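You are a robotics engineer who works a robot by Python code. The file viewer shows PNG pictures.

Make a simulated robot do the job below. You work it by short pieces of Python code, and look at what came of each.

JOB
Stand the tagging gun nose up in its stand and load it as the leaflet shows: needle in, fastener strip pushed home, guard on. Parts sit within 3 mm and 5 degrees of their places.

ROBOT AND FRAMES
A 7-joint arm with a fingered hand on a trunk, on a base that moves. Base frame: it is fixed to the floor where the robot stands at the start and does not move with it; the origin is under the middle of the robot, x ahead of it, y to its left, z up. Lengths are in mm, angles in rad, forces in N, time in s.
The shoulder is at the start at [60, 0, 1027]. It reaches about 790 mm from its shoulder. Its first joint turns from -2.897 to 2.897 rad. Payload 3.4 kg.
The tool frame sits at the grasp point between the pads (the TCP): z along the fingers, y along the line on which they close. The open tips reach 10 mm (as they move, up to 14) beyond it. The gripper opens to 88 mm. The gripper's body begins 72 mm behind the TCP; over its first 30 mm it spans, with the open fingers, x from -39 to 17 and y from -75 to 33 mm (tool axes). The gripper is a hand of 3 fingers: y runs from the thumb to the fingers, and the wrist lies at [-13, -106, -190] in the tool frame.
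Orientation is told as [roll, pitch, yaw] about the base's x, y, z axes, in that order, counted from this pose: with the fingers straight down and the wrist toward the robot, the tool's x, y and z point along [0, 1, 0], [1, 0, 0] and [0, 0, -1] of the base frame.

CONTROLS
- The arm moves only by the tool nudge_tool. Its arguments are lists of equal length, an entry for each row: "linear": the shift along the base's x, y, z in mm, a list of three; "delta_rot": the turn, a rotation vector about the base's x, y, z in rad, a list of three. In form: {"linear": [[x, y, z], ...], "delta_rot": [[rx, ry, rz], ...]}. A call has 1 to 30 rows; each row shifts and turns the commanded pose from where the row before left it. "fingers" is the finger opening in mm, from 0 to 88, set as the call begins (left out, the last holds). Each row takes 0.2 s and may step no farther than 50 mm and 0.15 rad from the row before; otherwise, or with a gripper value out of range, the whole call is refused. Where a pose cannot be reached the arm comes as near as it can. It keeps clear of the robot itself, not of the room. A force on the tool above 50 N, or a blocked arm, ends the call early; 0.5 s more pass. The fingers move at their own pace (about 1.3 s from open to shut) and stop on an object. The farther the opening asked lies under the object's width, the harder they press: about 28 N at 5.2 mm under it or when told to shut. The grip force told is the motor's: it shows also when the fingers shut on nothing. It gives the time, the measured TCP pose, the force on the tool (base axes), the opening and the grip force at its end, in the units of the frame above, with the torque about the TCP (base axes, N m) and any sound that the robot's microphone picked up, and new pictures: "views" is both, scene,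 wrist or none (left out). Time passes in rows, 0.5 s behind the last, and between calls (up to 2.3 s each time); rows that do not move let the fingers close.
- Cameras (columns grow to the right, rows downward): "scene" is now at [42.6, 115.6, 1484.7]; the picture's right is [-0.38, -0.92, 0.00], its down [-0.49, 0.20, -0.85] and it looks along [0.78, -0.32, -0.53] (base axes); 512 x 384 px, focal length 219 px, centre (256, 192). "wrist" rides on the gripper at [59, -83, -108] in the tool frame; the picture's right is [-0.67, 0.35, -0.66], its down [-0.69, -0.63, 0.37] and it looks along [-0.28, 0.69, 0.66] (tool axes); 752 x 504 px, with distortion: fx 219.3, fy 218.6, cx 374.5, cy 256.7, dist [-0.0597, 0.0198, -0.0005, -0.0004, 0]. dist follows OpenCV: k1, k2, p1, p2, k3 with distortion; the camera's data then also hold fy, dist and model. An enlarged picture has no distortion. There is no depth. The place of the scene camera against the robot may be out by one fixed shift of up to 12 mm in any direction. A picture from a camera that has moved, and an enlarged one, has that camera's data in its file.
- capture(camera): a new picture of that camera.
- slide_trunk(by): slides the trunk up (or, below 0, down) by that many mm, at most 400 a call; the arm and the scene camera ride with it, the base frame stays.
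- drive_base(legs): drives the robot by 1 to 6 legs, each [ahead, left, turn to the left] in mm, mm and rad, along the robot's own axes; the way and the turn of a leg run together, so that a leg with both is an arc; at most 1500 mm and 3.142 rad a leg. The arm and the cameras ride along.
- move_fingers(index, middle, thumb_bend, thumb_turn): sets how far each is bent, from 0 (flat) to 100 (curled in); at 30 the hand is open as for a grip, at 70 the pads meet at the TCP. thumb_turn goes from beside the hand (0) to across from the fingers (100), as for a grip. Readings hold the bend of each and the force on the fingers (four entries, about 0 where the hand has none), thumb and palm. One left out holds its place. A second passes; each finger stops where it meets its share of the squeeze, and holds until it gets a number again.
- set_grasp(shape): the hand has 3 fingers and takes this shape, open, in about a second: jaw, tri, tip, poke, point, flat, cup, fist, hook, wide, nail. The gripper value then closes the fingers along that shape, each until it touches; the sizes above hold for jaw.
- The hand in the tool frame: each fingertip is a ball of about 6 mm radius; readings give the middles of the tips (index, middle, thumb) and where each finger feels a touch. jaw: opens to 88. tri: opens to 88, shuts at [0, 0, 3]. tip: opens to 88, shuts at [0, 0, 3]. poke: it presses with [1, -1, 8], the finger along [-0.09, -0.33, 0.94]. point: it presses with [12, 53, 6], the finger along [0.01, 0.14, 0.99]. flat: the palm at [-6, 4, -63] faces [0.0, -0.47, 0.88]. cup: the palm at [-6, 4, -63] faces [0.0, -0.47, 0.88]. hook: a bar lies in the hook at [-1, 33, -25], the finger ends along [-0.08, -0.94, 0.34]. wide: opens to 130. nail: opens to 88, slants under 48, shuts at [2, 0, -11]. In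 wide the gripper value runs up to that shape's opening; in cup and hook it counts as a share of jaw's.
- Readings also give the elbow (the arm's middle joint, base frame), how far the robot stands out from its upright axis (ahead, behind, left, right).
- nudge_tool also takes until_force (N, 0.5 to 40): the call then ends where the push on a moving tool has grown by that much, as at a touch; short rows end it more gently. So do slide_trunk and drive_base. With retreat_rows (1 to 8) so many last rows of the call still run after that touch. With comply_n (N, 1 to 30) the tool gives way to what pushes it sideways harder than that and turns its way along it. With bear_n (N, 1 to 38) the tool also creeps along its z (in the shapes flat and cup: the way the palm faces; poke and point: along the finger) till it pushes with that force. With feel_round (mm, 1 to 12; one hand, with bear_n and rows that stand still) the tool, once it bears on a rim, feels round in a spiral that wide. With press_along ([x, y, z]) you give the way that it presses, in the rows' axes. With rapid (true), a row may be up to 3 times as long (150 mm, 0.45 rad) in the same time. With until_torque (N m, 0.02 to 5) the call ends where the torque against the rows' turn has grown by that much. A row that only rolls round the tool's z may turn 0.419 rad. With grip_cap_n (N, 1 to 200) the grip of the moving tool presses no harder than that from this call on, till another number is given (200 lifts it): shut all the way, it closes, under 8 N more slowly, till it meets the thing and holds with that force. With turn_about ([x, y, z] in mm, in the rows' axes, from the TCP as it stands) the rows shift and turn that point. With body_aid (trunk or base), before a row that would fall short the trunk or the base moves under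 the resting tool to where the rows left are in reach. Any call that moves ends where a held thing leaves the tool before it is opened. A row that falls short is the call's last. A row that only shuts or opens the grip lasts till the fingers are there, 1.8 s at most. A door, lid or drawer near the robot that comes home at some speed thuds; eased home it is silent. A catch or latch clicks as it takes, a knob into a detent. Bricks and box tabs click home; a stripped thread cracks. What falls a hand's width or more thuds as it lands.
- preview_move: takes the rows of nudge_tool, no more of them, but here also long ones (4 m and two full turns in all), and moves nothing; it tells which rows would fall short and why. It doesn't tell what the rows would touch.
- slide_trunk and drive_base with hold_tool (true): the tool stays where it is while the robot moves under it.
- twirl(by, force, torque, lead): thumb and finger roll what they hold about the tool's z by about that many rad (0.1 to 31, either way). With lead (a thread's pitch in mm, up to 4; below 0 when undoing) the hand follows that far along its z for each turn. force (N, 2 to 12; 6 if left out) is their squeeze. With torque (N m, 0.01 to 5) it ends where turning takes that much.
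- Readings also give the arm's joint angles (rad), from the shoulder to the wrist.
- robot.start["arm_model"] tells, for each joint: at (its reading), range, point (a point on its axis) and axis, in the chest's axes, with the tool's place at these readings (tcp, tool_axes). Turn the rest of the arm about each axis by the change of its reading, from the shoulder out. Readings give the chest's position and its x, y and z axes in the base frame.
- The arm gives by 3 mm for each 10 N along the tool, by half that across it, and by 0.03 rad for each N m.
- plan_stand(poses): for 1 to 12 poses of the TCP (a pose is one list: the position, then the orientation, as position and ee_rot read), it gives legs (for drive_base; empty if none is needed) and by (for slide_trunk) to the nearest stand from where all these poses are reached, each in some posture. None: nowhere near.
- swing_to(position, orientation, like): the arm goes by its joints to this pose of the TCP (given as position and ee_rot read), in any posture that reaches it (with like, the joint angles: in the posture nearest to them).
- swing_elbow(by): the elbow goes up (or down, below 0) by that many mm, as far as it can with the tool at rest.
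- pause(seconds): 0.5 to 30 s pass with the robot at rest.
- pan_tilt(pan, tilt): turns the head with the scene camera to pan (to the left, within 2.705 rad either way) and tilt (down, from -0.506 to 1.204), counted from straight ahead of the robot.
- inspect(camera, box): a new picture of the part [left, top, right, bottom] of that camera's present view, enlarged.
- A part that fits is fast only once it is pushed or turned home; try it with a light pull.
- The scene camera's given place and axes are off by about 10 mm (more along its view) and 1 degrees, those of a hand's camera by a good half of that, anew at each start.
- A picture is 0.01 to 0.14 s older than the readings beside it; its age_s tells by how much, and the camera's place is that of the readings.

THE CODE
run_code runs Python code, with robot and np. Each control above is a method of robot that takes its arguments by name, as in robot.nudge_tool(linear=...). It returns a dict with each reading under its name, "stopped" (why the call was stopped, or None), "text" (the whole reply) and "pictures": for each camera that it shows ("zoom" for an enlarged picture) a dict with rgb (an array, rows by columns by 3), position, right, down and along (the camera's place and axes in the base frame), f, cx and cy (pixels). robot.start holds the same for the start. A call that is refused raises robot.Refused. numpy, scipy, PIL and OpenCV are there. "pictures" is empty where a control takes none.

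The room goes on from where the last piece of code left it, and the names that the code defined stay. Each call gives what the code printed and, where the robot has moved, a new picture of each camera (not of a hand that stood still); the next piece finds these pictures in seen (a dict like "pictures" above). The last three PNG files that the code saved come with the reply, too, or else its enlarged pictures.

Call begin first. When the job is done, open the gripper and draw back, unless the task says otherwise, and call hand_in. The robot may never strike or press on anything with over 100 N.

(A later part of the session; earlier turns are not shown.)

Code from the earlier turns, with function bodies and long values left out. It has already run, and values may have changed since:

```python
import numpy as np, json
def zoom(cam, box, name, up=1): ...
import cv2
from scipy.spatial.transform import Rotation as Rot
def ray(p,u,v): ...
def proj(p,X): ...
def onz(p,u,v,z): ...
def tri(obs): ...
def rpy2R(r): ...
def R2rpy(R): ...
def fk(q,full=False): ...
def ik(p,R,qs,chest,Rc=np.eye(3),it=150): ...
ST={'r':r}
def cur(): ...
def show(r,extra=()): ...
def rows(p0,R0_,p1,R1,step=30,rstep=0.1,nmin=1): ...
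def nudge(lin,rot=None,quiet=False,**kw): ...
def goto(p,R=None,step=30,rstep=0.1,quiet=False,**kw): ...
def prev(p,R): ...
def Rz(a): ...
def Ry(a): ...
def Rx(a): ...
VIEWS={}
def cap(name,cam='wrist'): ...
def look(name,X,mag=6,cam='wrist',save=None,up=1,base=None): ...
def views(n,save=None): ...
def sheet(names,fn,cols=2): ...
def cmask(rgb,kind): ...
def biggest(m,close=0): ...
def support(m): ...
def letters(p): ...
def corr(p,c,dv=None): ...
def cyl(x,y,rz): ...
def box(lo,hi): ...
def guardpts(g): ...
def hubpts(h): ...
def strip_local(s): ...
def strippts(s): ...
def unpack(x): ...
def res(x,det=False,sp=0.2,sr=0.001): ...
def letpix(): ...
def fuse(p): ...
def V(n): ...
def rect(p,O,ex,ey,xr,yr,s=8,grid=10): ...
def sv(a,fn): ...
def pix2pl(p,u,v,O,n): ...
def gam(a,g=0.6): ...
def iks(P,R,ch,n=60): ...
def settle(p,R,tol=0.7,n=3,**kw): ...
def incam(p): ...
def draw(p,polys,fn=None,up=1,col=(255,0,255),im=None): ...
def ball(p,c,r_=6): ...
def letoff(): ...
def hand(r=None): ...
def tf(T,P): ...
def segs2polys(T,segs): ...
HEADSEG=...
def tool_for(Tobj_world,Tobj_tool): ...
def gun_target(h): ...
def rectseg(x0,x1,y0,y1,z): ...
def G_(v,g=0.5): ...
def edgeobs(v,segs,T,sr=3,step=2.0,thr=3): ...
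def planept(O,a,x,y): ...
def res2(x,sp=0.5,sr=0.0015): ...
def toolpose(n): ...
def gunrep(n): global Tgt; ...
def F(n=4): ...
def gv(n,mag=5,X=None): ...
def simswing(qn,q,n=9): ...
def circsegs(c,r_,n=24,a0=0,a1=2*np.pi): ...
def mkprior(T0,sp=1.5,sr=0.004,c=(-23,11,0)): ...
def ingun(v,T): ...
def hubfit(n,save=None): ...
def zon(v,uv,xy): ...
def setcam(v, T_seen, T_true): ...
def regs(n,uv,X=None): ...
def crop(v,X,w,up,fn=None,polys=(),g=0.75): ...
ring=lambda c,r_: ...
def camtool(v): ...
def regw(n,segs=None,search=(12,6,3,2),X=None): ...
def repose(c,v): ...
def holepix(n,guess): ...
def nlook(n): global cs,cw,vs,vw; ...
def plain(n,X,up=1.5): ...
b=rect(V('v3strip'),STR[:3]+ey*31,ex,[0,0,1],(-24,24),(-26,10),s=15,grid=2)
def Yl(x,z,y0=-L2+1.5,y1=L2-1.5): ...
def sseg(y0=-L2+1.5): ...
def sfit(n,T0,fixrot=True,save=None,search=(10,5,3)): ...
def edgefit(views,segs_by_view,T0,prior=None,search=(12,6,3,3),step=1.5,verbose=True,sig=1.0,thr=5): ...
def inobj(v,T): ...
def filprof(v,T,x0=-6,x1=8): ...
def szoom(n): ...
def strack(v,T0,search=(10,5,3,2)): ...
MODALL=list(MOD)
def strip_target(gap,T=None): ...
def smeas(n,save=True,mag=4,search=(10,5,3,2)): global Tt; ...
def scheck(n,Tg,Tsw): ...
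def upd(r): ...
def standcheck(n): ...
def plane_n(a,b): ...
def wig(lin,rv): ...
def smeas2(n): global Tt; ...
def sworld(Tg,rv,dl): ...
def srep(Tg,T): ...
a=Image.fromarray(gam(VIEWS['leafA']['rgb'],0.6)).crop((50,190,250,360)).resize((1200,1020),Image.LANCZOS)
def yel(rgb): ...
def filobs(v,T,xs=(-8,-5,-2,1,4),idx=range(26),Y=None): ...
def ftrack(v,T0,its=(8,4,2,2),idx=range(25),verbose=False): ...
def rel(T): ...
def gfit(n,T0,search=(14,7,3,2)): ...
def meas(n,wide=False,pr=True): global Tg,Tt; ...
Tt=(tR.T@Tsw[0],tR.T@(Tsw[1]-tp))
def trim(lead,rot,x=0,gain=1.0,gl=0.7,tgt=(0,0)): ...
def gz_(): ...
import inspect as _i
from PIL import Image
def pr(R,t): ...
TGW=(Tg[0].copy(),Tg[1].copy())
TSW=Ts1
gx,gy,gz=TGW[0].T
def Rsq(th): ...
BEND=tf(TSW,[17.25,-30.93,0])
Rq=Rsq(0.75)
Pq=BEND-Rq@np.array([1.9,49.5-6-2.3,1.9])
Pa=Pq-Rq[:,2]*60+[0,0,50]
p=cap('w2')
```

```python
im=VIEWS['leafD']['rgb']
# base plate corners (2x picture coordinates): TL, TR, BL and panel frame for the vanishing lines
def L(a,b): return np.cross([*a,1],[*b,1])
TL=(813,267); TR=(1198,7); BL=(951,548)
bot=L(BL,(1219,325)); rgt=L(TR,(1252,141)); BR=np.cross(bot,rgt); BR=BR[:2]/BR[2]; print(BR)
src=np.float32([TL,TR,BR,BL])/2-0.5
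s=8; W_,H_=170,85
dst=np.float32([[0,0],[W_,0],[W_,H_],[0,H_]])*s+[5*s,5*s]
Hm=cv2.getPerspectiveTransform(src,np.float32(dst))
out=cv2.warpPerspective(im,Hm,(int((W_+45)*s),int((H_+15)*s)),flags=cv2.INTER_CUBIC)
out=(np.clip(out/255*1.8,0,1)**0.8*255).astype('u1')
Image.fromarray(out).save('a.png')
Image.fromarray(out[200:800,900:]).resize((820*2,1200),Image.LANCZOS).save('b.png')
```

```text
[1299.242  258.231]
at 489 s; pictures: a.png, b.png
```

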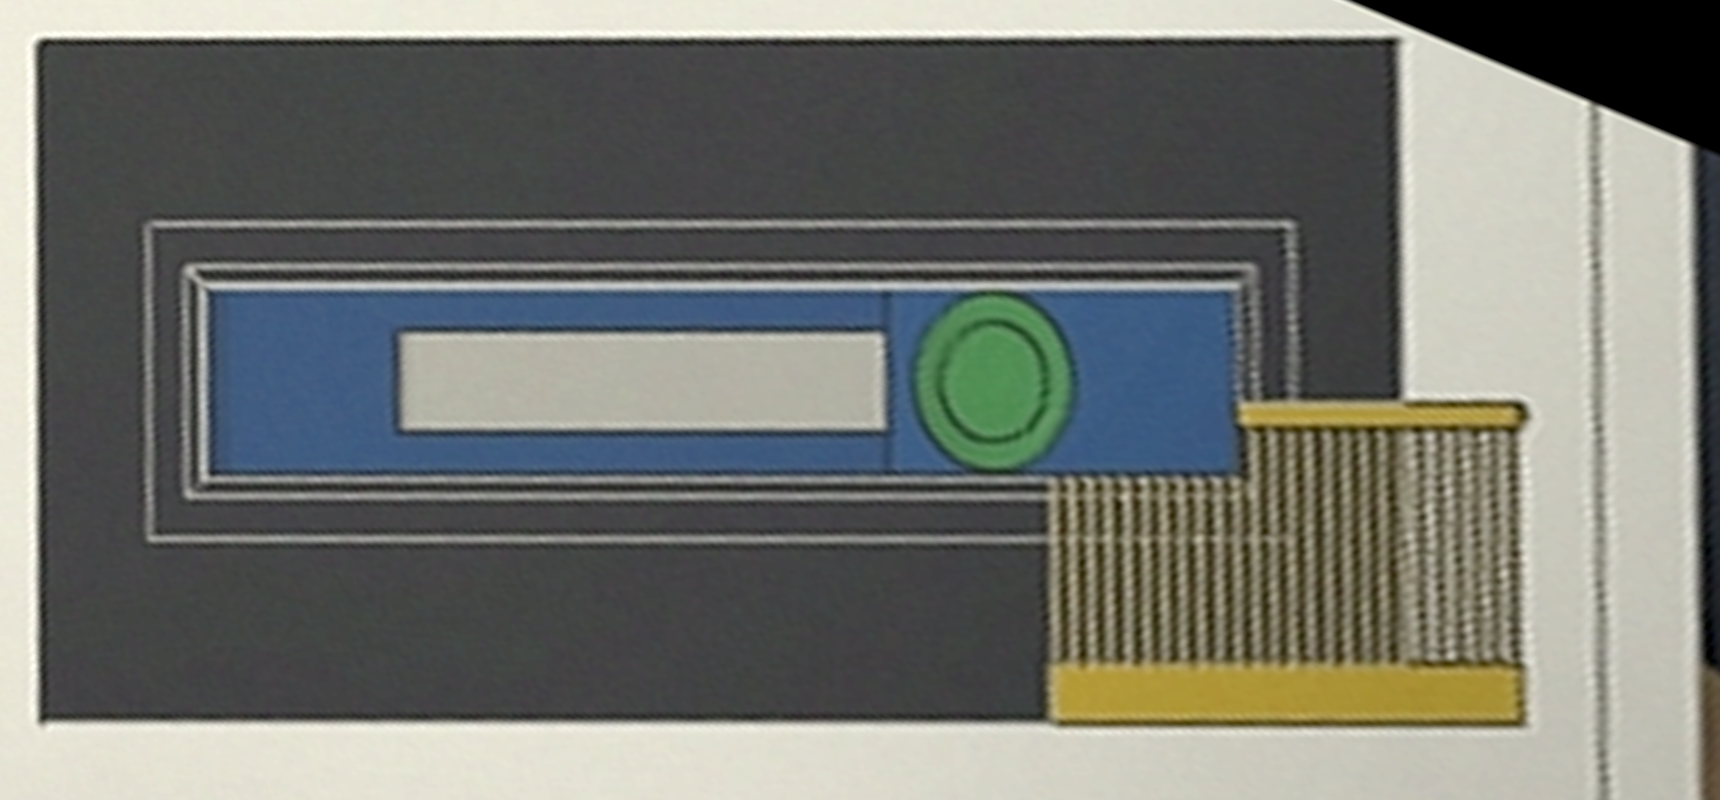

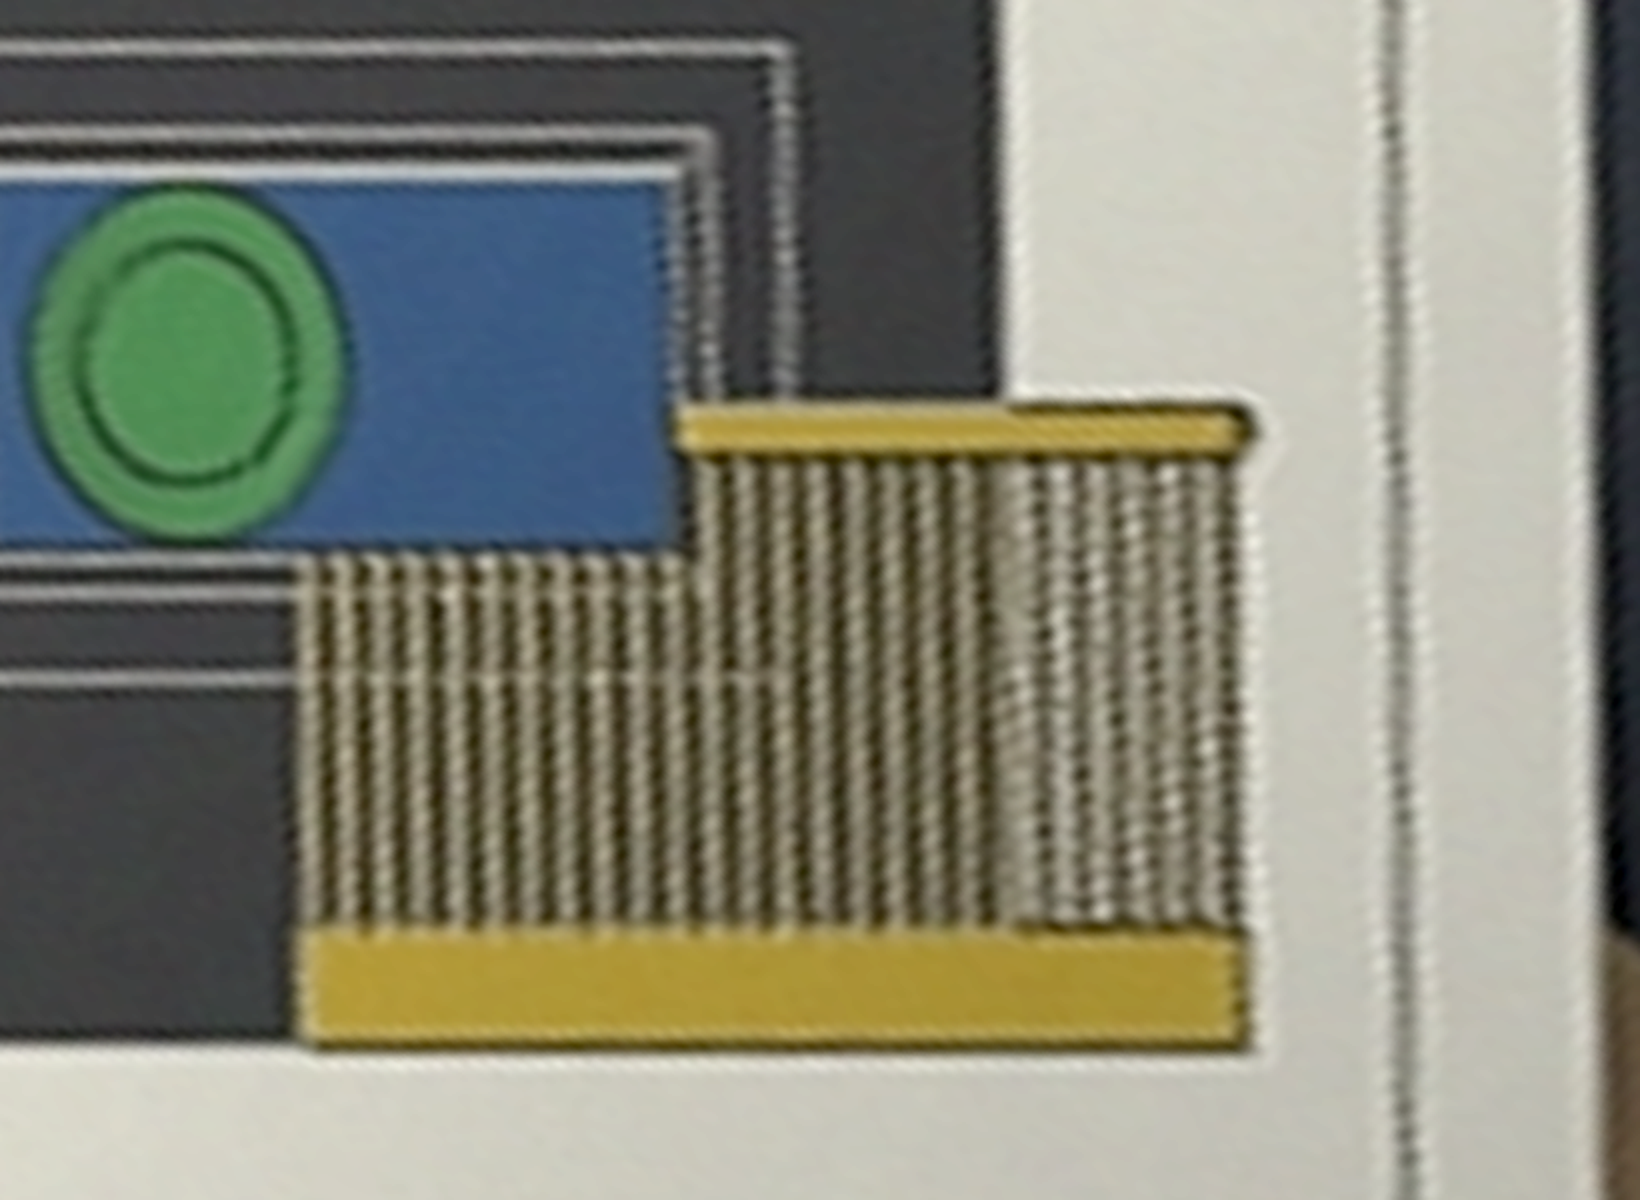

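```python
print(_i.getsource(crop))
def cr(im,c,w,up,g=0.7):
    x,y=int(c[0]),int(c[1]); a=im[max(0,y-w):y+w,max(0,x-w):x+w]; a=(np.clip(a/255*1.3,0,1)**g*255).astype('u1')
    return np.array(Image.fromarray(a).resize((2*w*up,2*w*up),Image.LANCZOS))
a=[cr(VIEWS['w1z']['rgb'],(560,405),35,7),cr(VIEWS['w2z']['rgb'],(456,140),35,7),cr(VIEWS['u8s']['rgb'],proj(incam(VIEWS['u8s']),tf(Tt,[17,-30,2]))[0],35,7)]
b=[cr(VIEWS['leafD']['rgb'],(372,218),35,7),cr(VIEWS['leafE']['rgb'],(497,240),35,7),cr(VIEWS['leafC']['rgb'],(395,130),35,7)]
Image.fromarray(np.vstack([np.hstack(a),np.hstack(b)])).save('a.png')
```

```text
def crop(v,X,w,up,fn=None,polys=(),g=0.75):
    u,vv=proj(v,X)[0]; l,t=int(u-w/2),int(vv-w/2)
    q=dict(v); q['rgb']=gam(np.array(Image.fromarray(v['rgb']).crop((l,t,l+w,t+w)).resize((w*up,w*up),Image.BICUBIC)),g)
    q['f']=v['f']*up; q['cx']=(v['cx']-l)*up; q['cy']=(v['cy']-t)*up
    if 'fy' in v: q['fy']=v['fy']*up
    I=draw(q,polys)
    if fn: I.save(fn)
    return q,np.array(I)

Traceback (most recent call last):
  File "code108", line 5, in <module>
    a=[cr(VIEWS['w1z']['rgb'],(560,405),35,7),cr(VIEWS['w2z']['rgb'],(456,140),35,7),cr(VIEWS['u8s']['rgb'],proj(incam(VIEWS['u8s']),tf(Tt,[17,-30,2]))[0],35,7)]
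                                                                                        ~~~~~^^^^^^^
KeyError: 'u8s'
at 489 s; pictures: none, as the robot has not moved
```

```python
print(Tt)
v=incam(VIEWS['u7s']); uv=proj(v,tf(Tt,[17,-30,2]))[0]; print(uv)
uv=np.clip(uv,36,[715,467])
a=[cr(VIEWS['w1z']['rgb'],(560,405),35,7),cr(VIEWS['w2z']['rgb'],(456,140),35,7),cr(VIEWS['u7s']['rgb'],uv,35,7)]
b=[cr(VIEWS['leafD']['rgb'],(372,218),35,7),cr(VIEWS['leafE']['rgb'],(497,240),35,7),cr(VIEWS['leafC']['rgb'],(395,130),35,7)]
Image.fromarray(np.vstack([np.hstack(a),np.hstack(b)])).save('a.png')
```

```text
(array([[-0.113,  0.976, -0.188],
       [ 0.993,  0.106, -0.045],
       [-0.024, -0.191, -0.981]]), array([10.973, -0.429,  1.019]))
[543.233 399.561]
at 489 s; pictures: a.png
```

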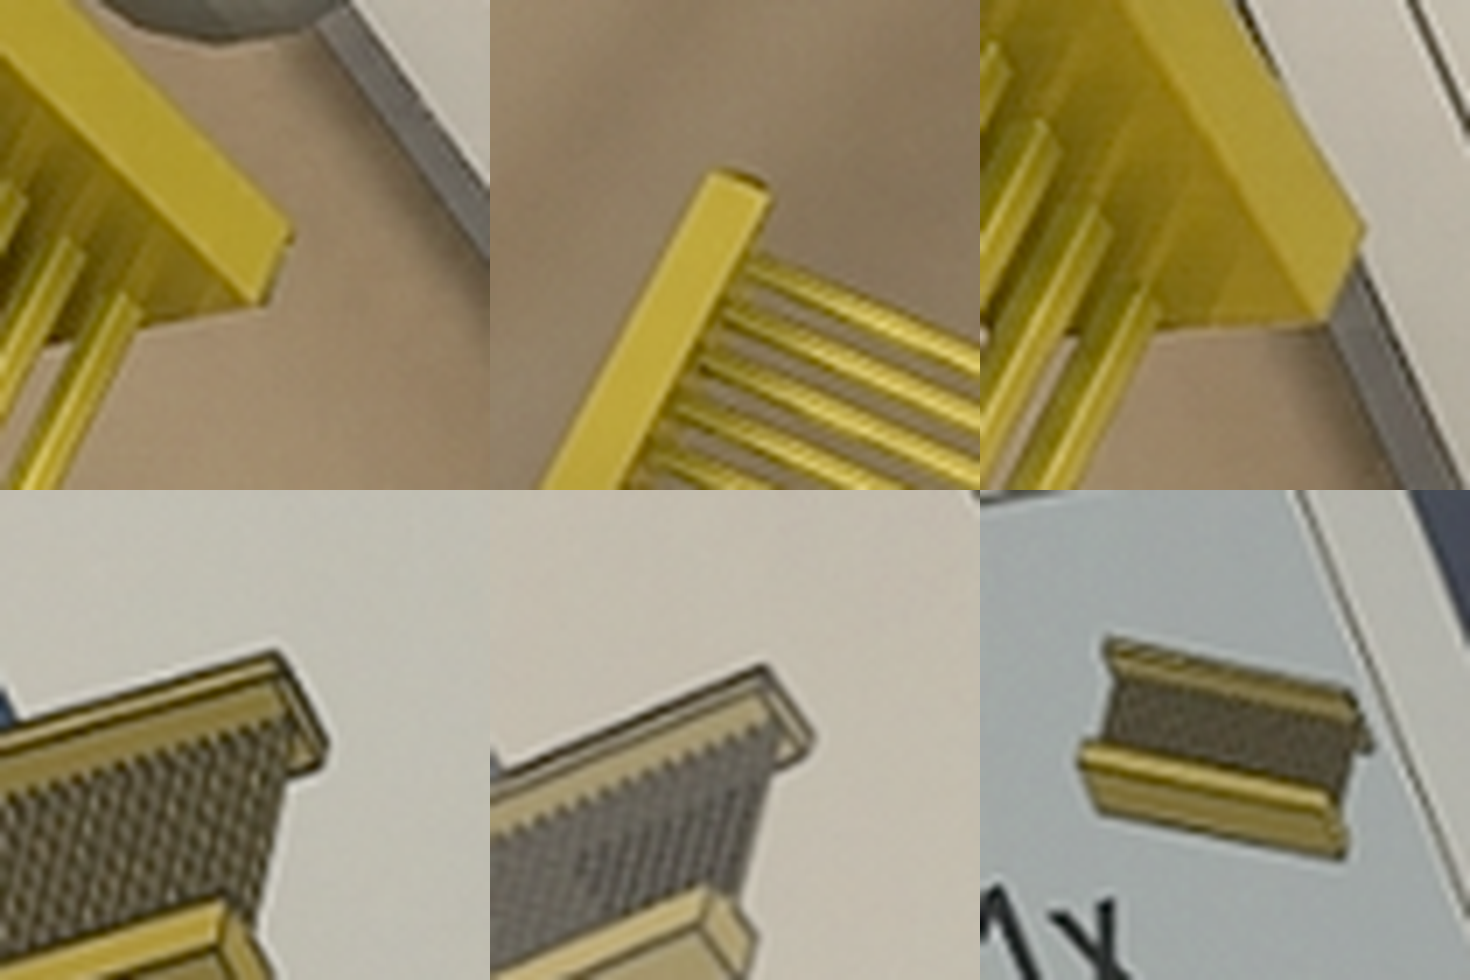

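```python
r=robot.move_fingers(index=24,thumb_bend=29); upd(r); hand(r); print(r['text'])
goto(Pq-Rq[:,2]*30+[0,0,10],Rq,step=10,until_force=3)
LS=[((-45.8,0,0.3),(-40,0,0.3)),((-22,0,0.3),(0,0,0.3)),((-45.8,0,0.3),(-45.8,22,0.3)),((0,0,0.3),(0,22,0.3)),((-12,22,0.3),(0,22,0.3)),((-45.8,22,0.3),(-45.8,22,-30)),((-45.8,0,0.3),(-45.8,0,-30))]
def gfit2(n,T0,segs=LS,search=(12,6,3,2),rs=(0.004,0.004,0.004),ds=1.0):
    vv=G_(V(n),0.7); c=np.array([-20,7,-5.]); u=tf(T0,c)-vv['position']; u/=np.linalg.norm(u)
    def pr(R,t):
        e=R@c+t-tf(T0,c); return np.r_[e/3,[e@u/ds],Rot.from_matrix(T0[0].T@R).as_rotvec()/np.array(rs)]
    return edgefit([vv],[segs],T0,prior=pr,search=search,step=1,verbose=True,sig=2.0)
p=cap('w3'); z=look('w3z',tf(TGW,[-5,3,-10]),3,base=p)
Tg=gfit2('w3z',TGW); print((Tg[1]-TGW[1])@TGW[0],Rot.from_matrix(TGW[0].T@Tg[0]).as_rotvec())
Tsg=(TGW[0].T@TSW[0],(TSW[1]-TGW[1])@TGW[0])
def comp(A,B): return (A[0]@B[0],A[0]@B[1]+A[1])
draw(G_(V('w3z'),0.7),segs2polys(Tg,LS)+segs2polys(comp(Tg,Tsg),MODALL),'a.png',up=2)
```

```text
tips [[6.5, 55.6, -0.2], [-8.0, -3.1, -38.8], [0.0, -50.9, 0.9]] forces [0.0, 0.0, 0.0, 0.0, 0.0, 0.0] bend [26.0, 93.0, 29.0, 97.0]
time: 492.2
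position: [627.2, -420.1, 993.9]
ee_rot: [0.743, 0.004, -1.306]
ft_force: [-0.8, 0.1, -0.1]
mean force: [0.04, 0.06, -0.14]
moment: [-0.03, 0.01, -0.04]
gripper_width: 91.8
grip_force: 0.0
shape: fingers
bend: [26.0, 93.0, 29.0, 97.0]
finger forces: [0.0, 0.0, 0.0, 0.0, 0.0, 0.0]
fingertips: [[6.5, 55.6, -0.2], [-8.0, -3.1, -38.8], [0.0, -50.9, 0.9]]
joint angles: [0.398, 0.059, -0.609, 2.169, 1.511, 0.368, -0.752]
elbow: [327.9, -124.2, 1285.1]
trunk travel left (down, up): [-501.0, 89.0]
robot x, y, heading: [235.4, -90.3, 0.001]
stands out: [419.0, 276.0, 261.0, 390.0]
chest position: [235.5, -89.7, 1025.9]
chest axes: [[1.0, 0.0001, 0.0006], [-0.0001, 1.0, -0.0001], [-0.0006, 0.0001, 1.0]]
head pan, tilt: [-0.7, 0.85]
t 495.4 stopped: None position=[645.0, -413.9, 930.1] ee_rot=[0.743, 0.004, -1.306] ft_force=[0.2, -0.3, 0.0] moment=[0.03, 0.0, 0.0] gripper_width=93.3 grip_force=0.0 joint angles=[0.379, 0.258, -0.592, 2.204, 2.061, 0.449, -1.222] elbow=[377.1, -142.2, 1270.7]
edgefit n 142 median 0.27
[-0.002  0.602 -0.992] [ 0.001  0.002 -0.003]
at 495 s; pictures: scene, wrist, a.png
```

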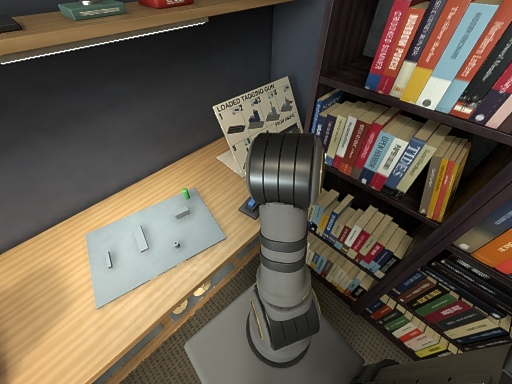

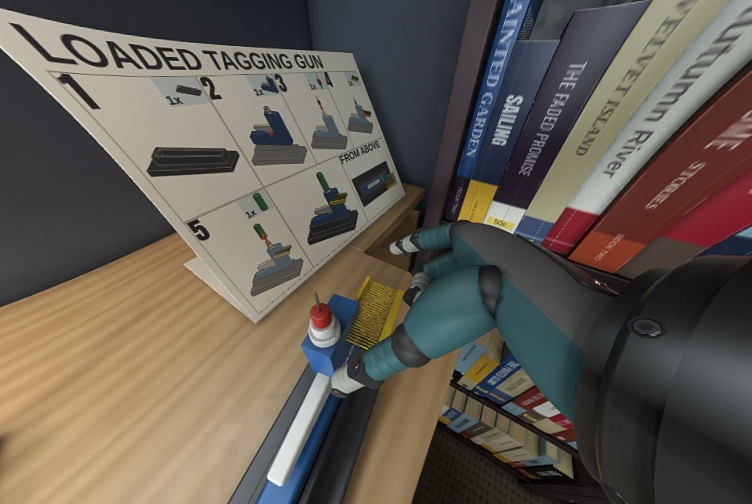

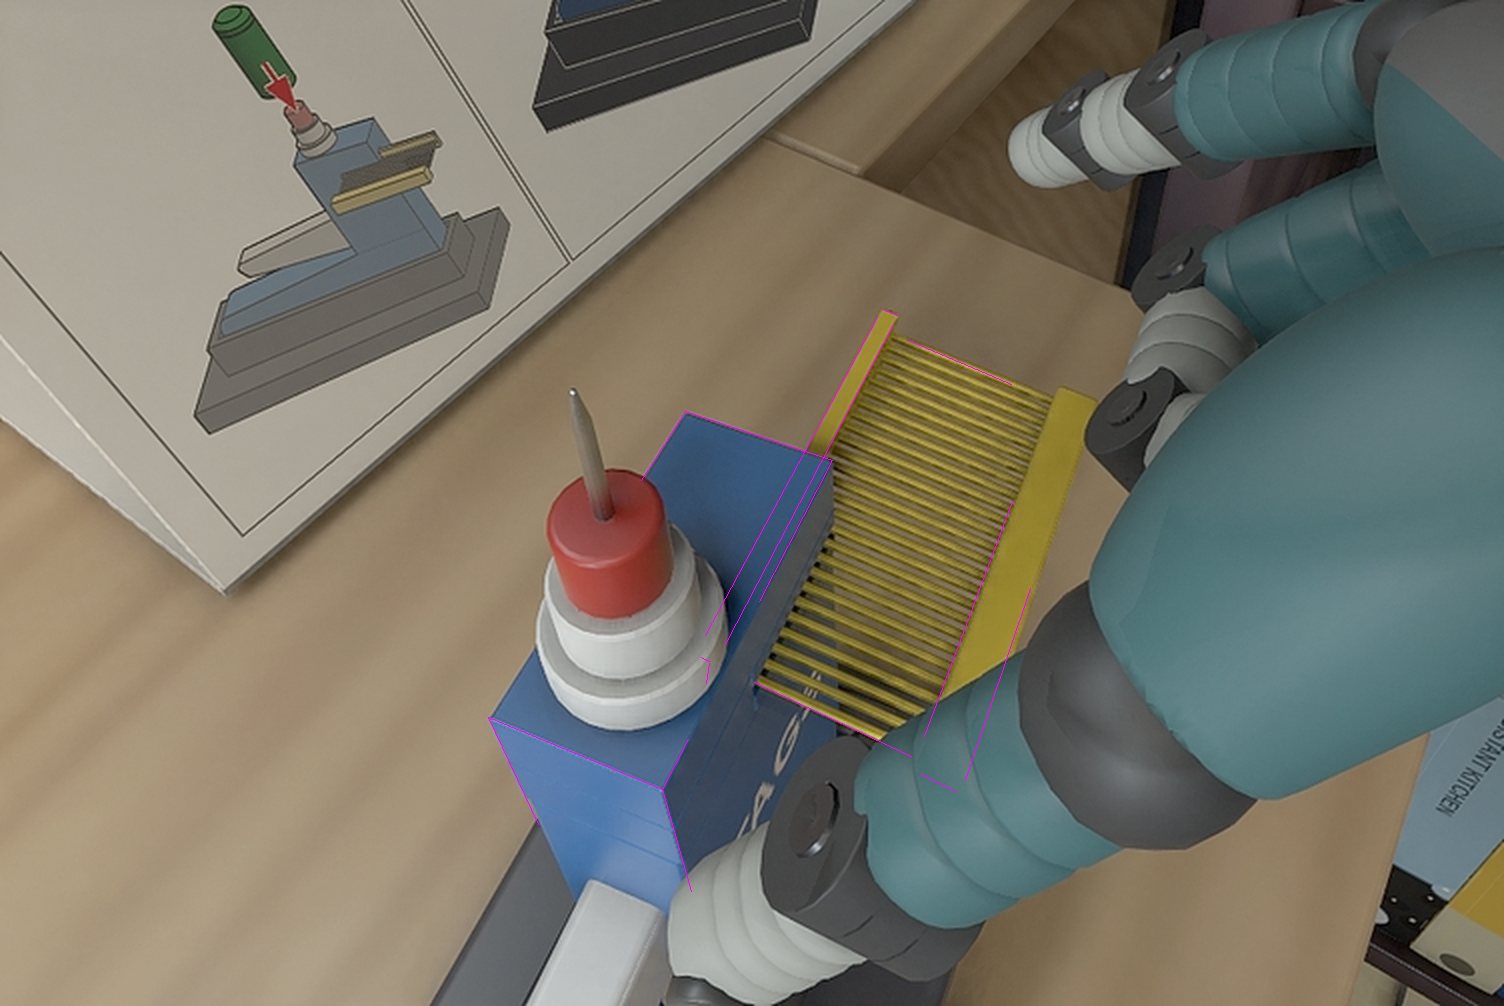

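```python
Tg3=(TGW[0],Tg[1]+Tg[0]@[-20,7,-5]-TGW[0]@[-20,7,-5])
IT=np.array([5.4,50,1.8]); TH=np.array([0,-48.5,1.2])
def Rsq2(th):
    R=Rsq(th); d=R@(IT-TH); d/=np.linalg.norm(d); w=gx-gy*0.01; w/=np.linalg.norm(w)
    a=np.cross(d,w); return Rot.from_rotvec(a).as_matrix()@R
Rq=Rsq2(0.78); XI=tf(Tg3,[44.5,7.3,-15.9]); Pq=XI-Rq@IT
print((Pq+Rq@TH-Tg3[1])@Tg3[0])
goto(Pq-Rq[:,2]*18+[0,0,4],Rq,step=6,until_force=3)
goto(Pq,Rq,step=4,until_force=2); settle(Pq,Rq,until_force=2); hand()
def tipsg(T):
    p,R=cur(); return (np.array(ST['r']['fingertips'])@R.T+p-T[1])@T[0]
def ballp(c,v,r=6):
    u=c-v['position']; u/=np.linalg.norm(u); a=np.cross(u,[0,0,1.]); a/=np.linalg.norm(a); b=np.cross(u,a)
    t=np.linspace(0,2*np.pi,40); return c+r*(np.cos(t)[:,None]*a+np.sin(t)[:,None]*b)
LS2=[s for s in LS if s!=((-45.8,0,0.3),(-45.8,0,-30))]
def sq(n,wide=(12,6,3,2)):
    global Tg,Ts
    p=cap(n); z=look(n+'z',tf(TGW,[0,3,-10]),3.2,base=p); v=G_(V(n+'z'),0.7)
    Tg=gfit2(n+'z',Tg,segs=LS2,search=wide,rs=(0.01,0.01,0.01))
    tp,tR=toolpose(n); tips=np.array(ST['r']['fingertips'])@tR.T+tp
    print('gun',(tf(Tg,[-20,7,-5])-tf(Tg3,[-20,7,-5]))@TGW[0],Rot.from_matrix(TGW[0].T@Tg[0]).as_rotvec(),'tips in gun',((tips-Tg[1])@Tg[0])[[0,2]].ravel())
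    draw(v,segs2polys(Tg,LS2)+segs2polys(comp(Tg,Tsg),MODALL)+[ballp(t,v) for t in tips[[0,2]]],'a.png',up=2)
Tg=Tg3; sq('w4')
```

```text
[-54.145   8.283 -15.902]
t 496.6 stopped: None position=[654.5, -411.4, 914.4] ee_rot=[0.77, 0.034, -1.358] ft_force=[-0.1, 0.4, 0.0] moment=[0.0, 0.01, 0.01] gripper_width=93.3 grip_force=0.0 joint angles=[0.347, 0.321, -0.585, 2.203, 2.22, 0.452, -1.272] elbow=[390.3, -144.8, 1265.7]
t 498.3 stopped: None position=[668.4, -406.8, 898.8] ee_rot=[0.77, 0.034, -1.356] ft_force=[0.2, -0.2, -0.3] moment=[0.01, 0.03, 0.0] gripper_width=93.3 grip_force=0.1 joint angles=[0.312, 0.389, -0.585, 2.187, 2.328, 0.475, -1.328] elbow=[412.2, -148.1, 1258.7]
t 500.6 stopped: None position=[667.5, -407.3, 898.4] ee_rot=[0.772, 0.032, -1.353] ft_force=[0.4, -0.4, -0.5] moment=[-0.02, 0.0, -0.03] gripper_width=93.6 grip_force=0.7
  tips [[6.8, 56.4, -1.3], [-8.0, -3.1, -38.8], [0.3, -52.2, 0.8]] forces [0.0, 0.0, 0.1, 0.0, 0.3, 0.1] bend [25.0, 93.0, 33.0, 97.0]
edgefit n 113 median 0.26
gun [0.155 0.284 0.46 ] [-0.     0.003 -0.006] tips in gun [ 50.763   7.02  -13.526 -58.003   8.37  -16.477]
at 501 s; pictures: scene, wrist, a.png
```

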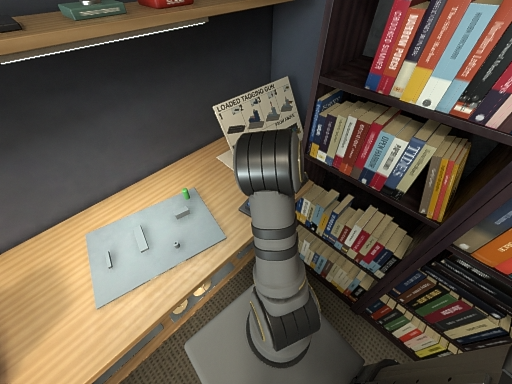

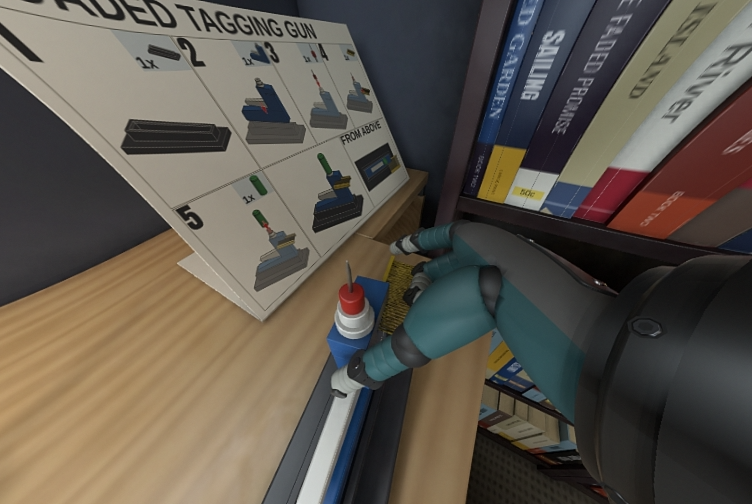

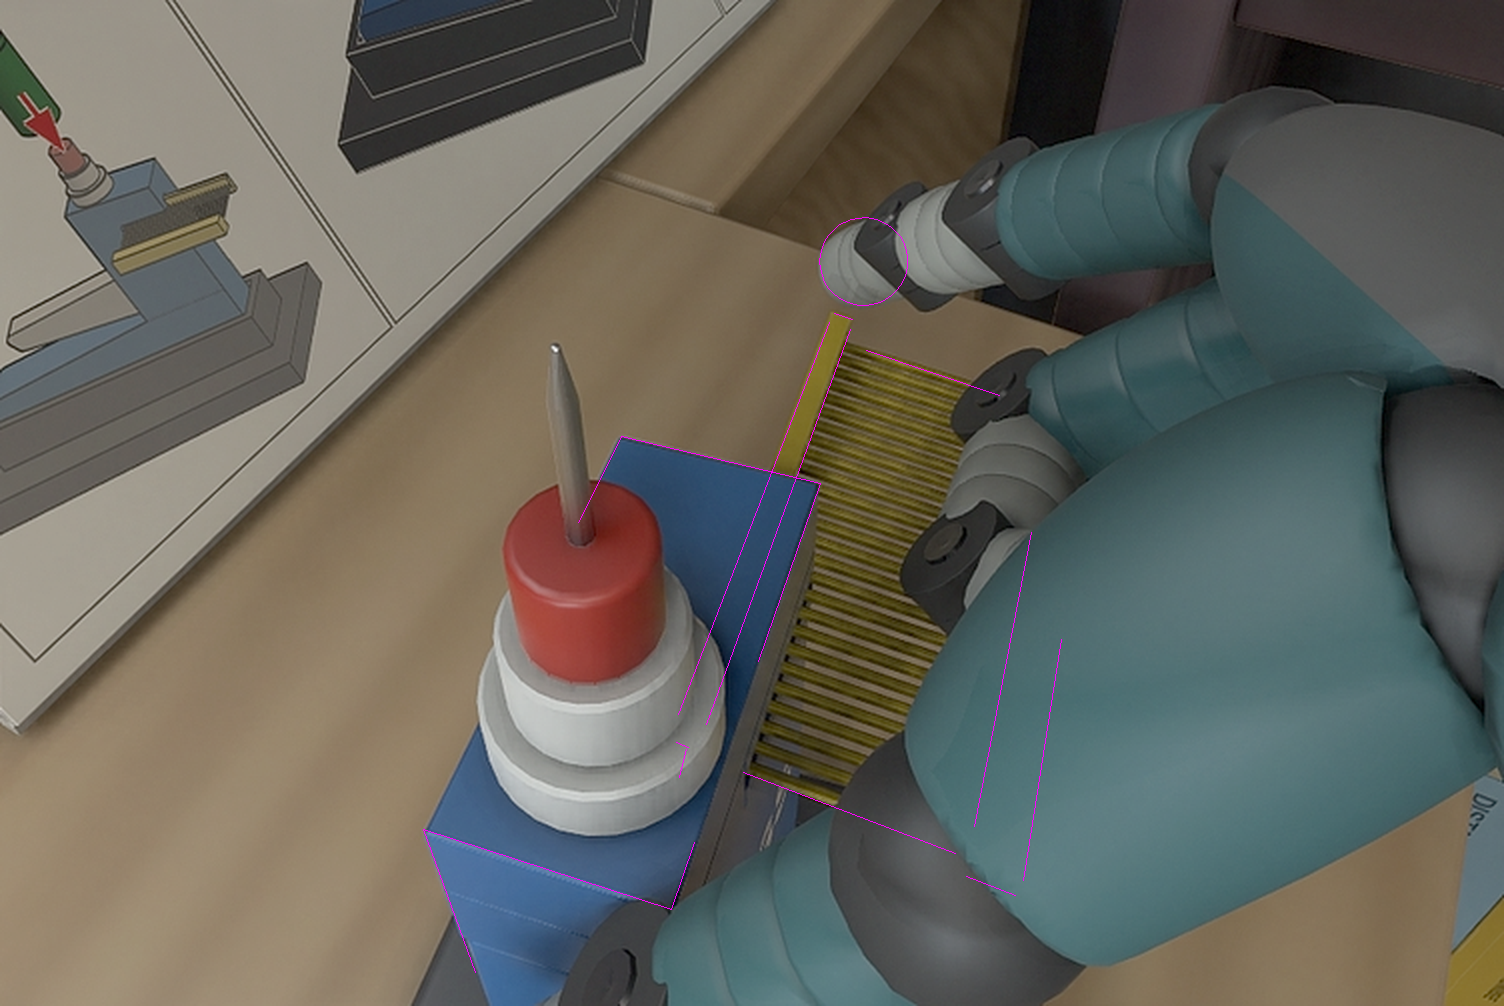

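```python
r=nudge([[0,0,0]]*3,grip_cap_n=4); hand(r)
r=robot.move_fingers(index=29,thumb_bend=36); upd(r); show(r); hand(r)
sq('w5')
```

```text
t 501.3 stopped: None position=[667.6, -407.5, 898.4] ee_rot=[0.772, 0.032, -1.353] ft_force=[0.0, 0.3, 0.6] moment=[0.05, -0.02, 0.0] gripper_width=91.9 grip_force=0.1
  tips [[6.8, 56.4, -1.3], [-8.0, -3.1, -38.8], [-0.3, -50.2, 1.1]] forces [0.0, 0.1, 0.0, 0.0, 0.0, 0.0] bend [25.0, 93.0, 37.0, 97.0]
t 502.7 stopped: None position=[667.4, -407.4, 898.4] ee_rot=[0.772, 0.032, -1.353] ft_force=[0.2, 0.3, 0.6] moment=[-0.03, -0.05, -0.01] gripper_width=86.1 grip_force=0.3
   >> touch: [-, -, [5.1, -36.6, -14.0]]
  tips [[3.9, 50.3, 1.3], [-8.0, -3.1, -38.8], [1.4, -50.1, 1.5]] forces [0.3, 0.0, 0.0, 0.1, 0.5, 0.1] bend [28.0, 93.0, 32.0, 96.0]
   touch [None, None, [5.1, -36.6, -14.0]]
edgefit n 84 median 0.32
gun [ 1.04  -0.042  2.776] [-0.    -0.003 -0.007] tips in gun [ 43.61    7.287 -19.901 -56.779   9.734 -18.298]
at 503 s; pictures: scene, wrist, a.png
```

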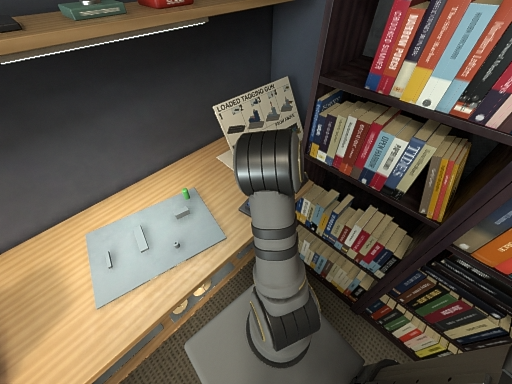

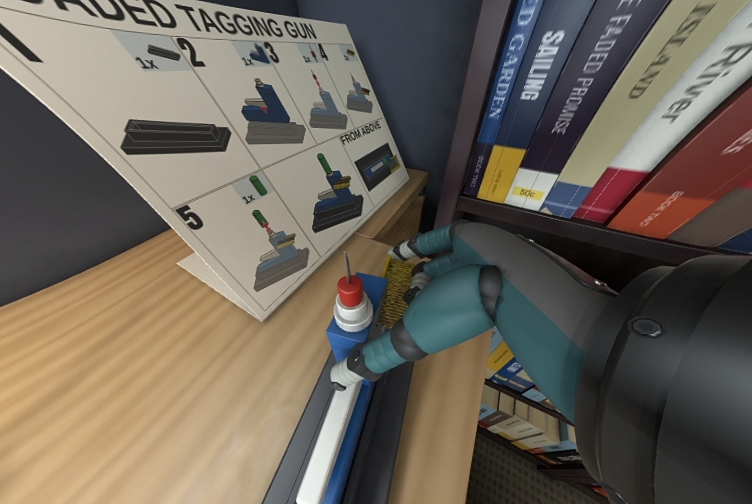

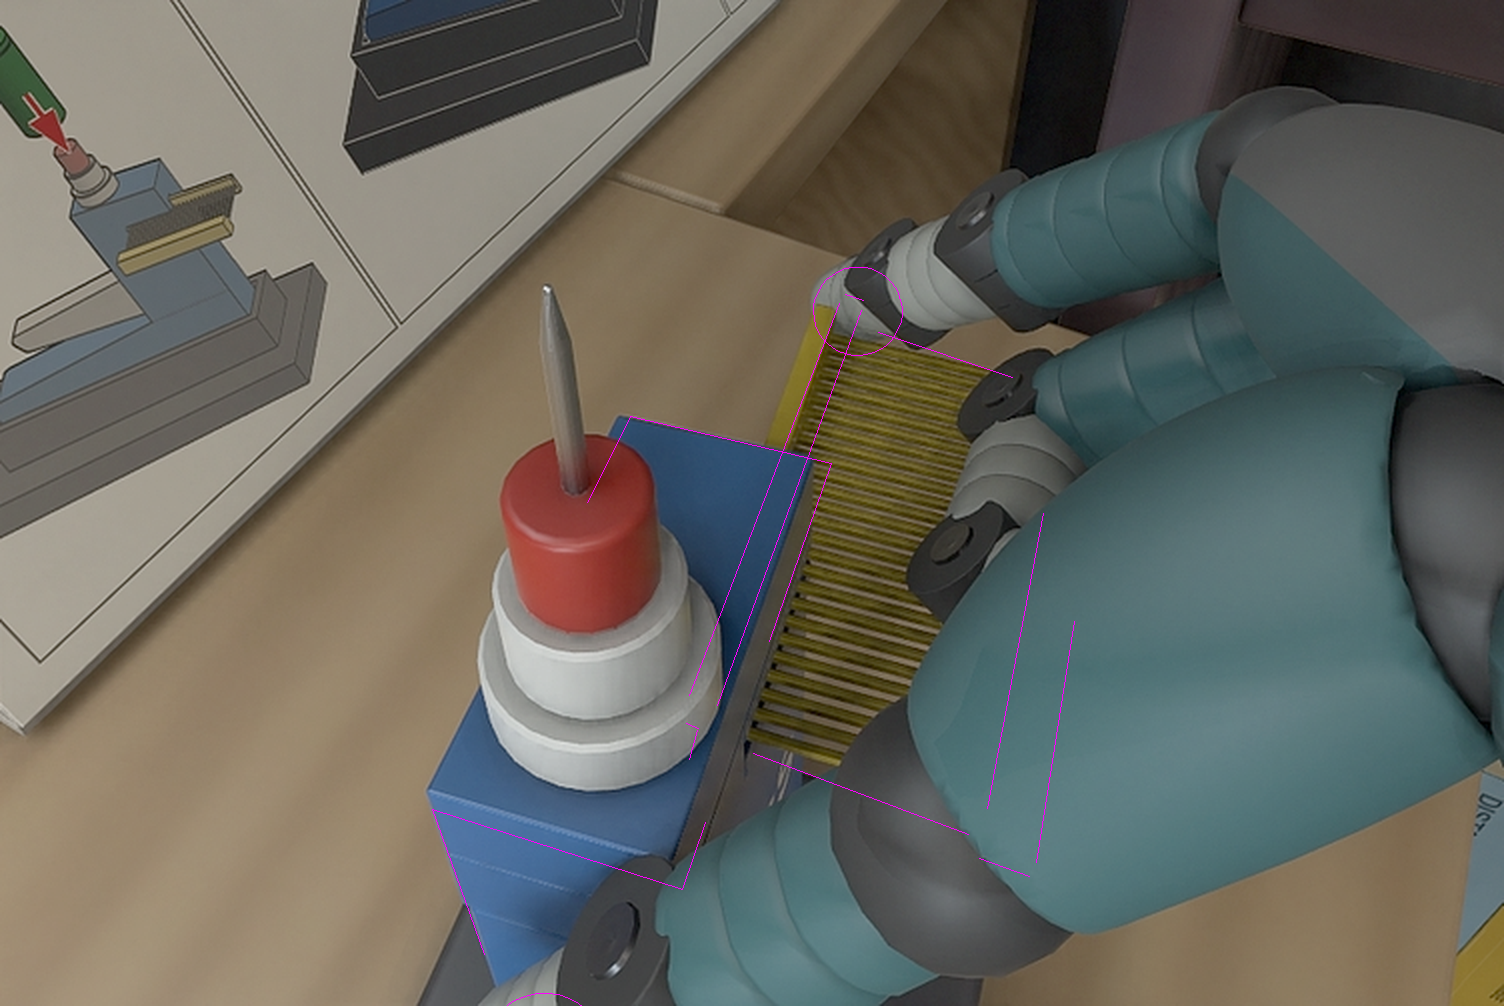

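```python
r=robot.move_fingers(index=14,thumb_bend=24); upd(r); show(r); hand(r)
Tg=Tg3; sq('w6',wide=(25,12,6,3,2))
```

```text
t 504.1 stopped: None position=[667.5, -407.4, 898.4] ee_rot=[0.772, 0.034, -1.353] ft_force=[-0.8, 0.0, 0.0] moment=[-0.03, 0.0, 0.0] gripper_width=97.8 grip_force=0.0
  tips [[7.5, 58.4, -1.1], [-8.0, -3.1, -38.8], [-1.2, -55.2, -0.7]] forces [0.1, 0.0, 0.1, 0.0, 0.0, 0.0] bend [23.0, 93.0, 26.0, 97.0]
edgefit n 113 median 0.25
gun [0.437 0.087 0.418] [-0.     0.002 -0.   ] tips in gun [ 52.596   7.343 -13.286 -61.299   6.758 -16.203]
at 504 s; pictures: scene, wrist, a.png
```

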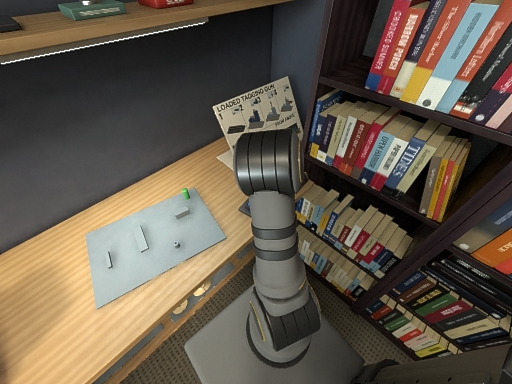

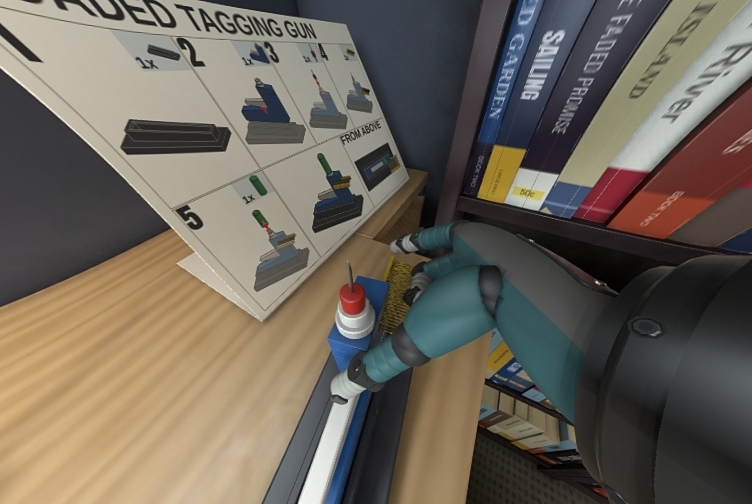

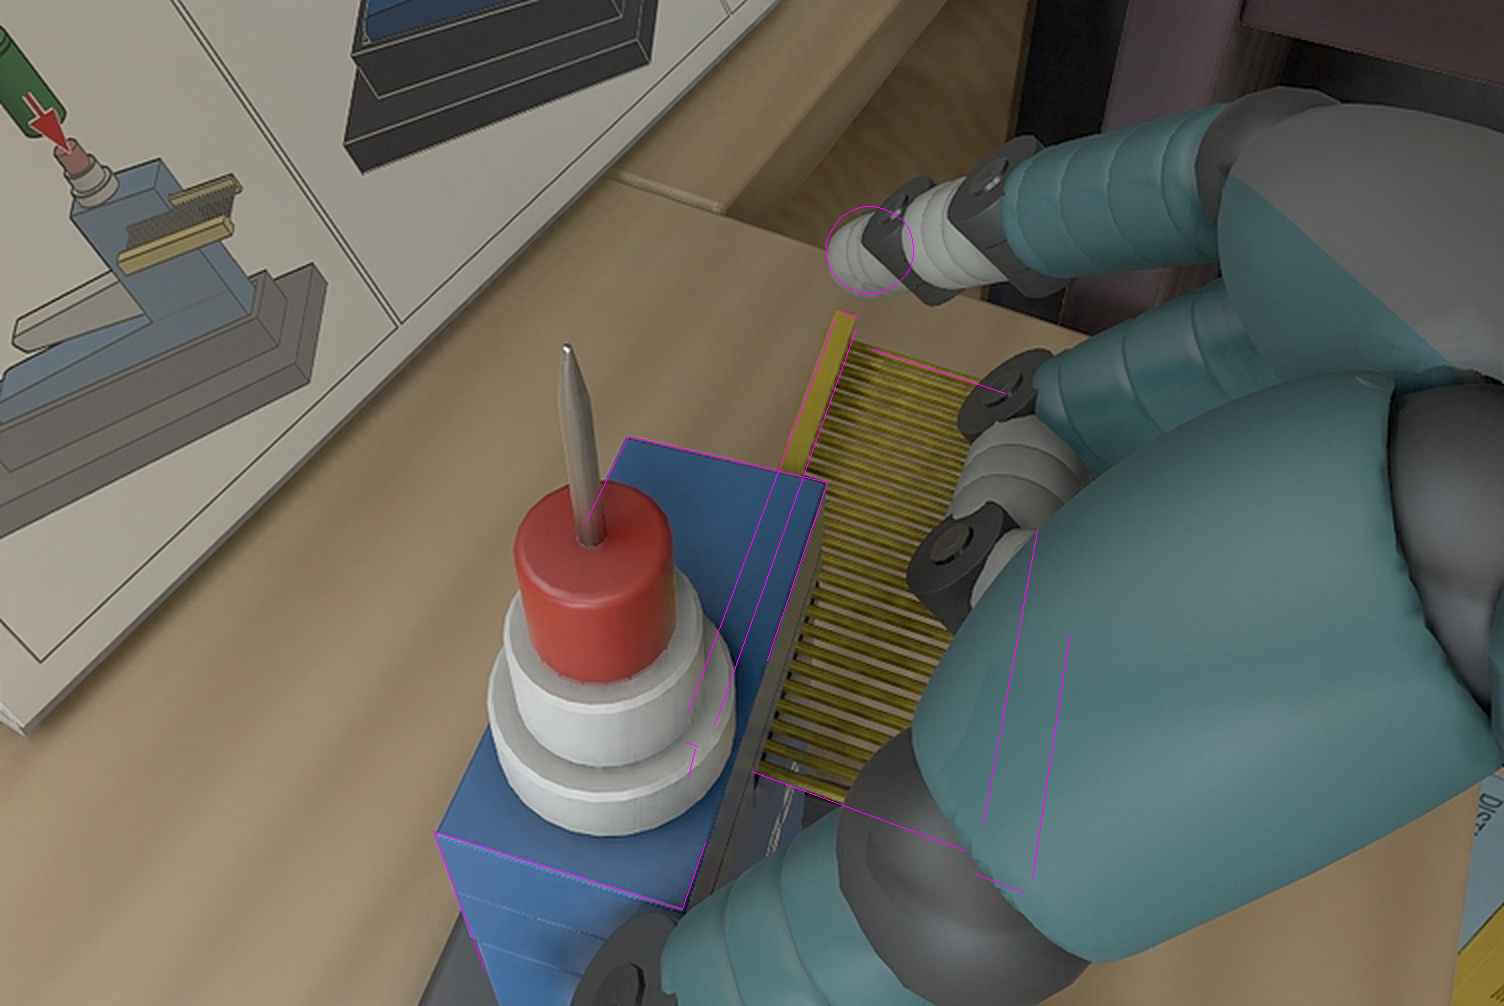

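```python
r=nudge([[0,0,0]]*5); hand(r)
p=cap('w7'); z=look('w7z',(400,340),4,base=p,save='a.png',up=2)
v=incam(VIEWS['w7z'])
pol=[]
for y in range(-70,-9,10): pol.append(np.array([[-1,y,zz] for zz in (10,-70)],float))
for zz in range(-70,11,10): pol.append(np.array([[-1,y,zz] for y in (-70,-10)],float))
draw(G_(v,0.7),pol+[ballp(np.array(ST['r']['fingertips'][2]),v)],'a.png',up=2)
print(proj(v,np.array([[-1,-50,0],[-1,-40,0],[-1,-50,-10]]))*2)
print((pix2pl(V('w3z'),595/2,882/2,tf(Tg3,[-45.8,0,0]),gx)-Tg3[1])@Tg3[0])
```

```text
t 505.2 stopped: None position=[667.5, -407.4, 898.4] ee_rot=[0.772, 0.034, -1.353] ft_force=[-0.3, -0.7, 0.2] moment=[0.01, -0.01, 0.0] gripper_width=96.8 grip_force=0.2
  tips [[6.2, 57.1, -0.2], [-8.0, -3.1, -38.8], [-1.2, -55.2, -0.7]] forces [0.0, 0.0, 0.0, 0.0, 0.0, 0.0] bend [23.0, 93.0, 26.0, 97.0]
[[349.397 787.617]
 [408.414 647.283]
 [438.565 788.335]]
[-45.8    16.293 -43.935]
at 505 s; pictures: scene, wrist, a.png
```

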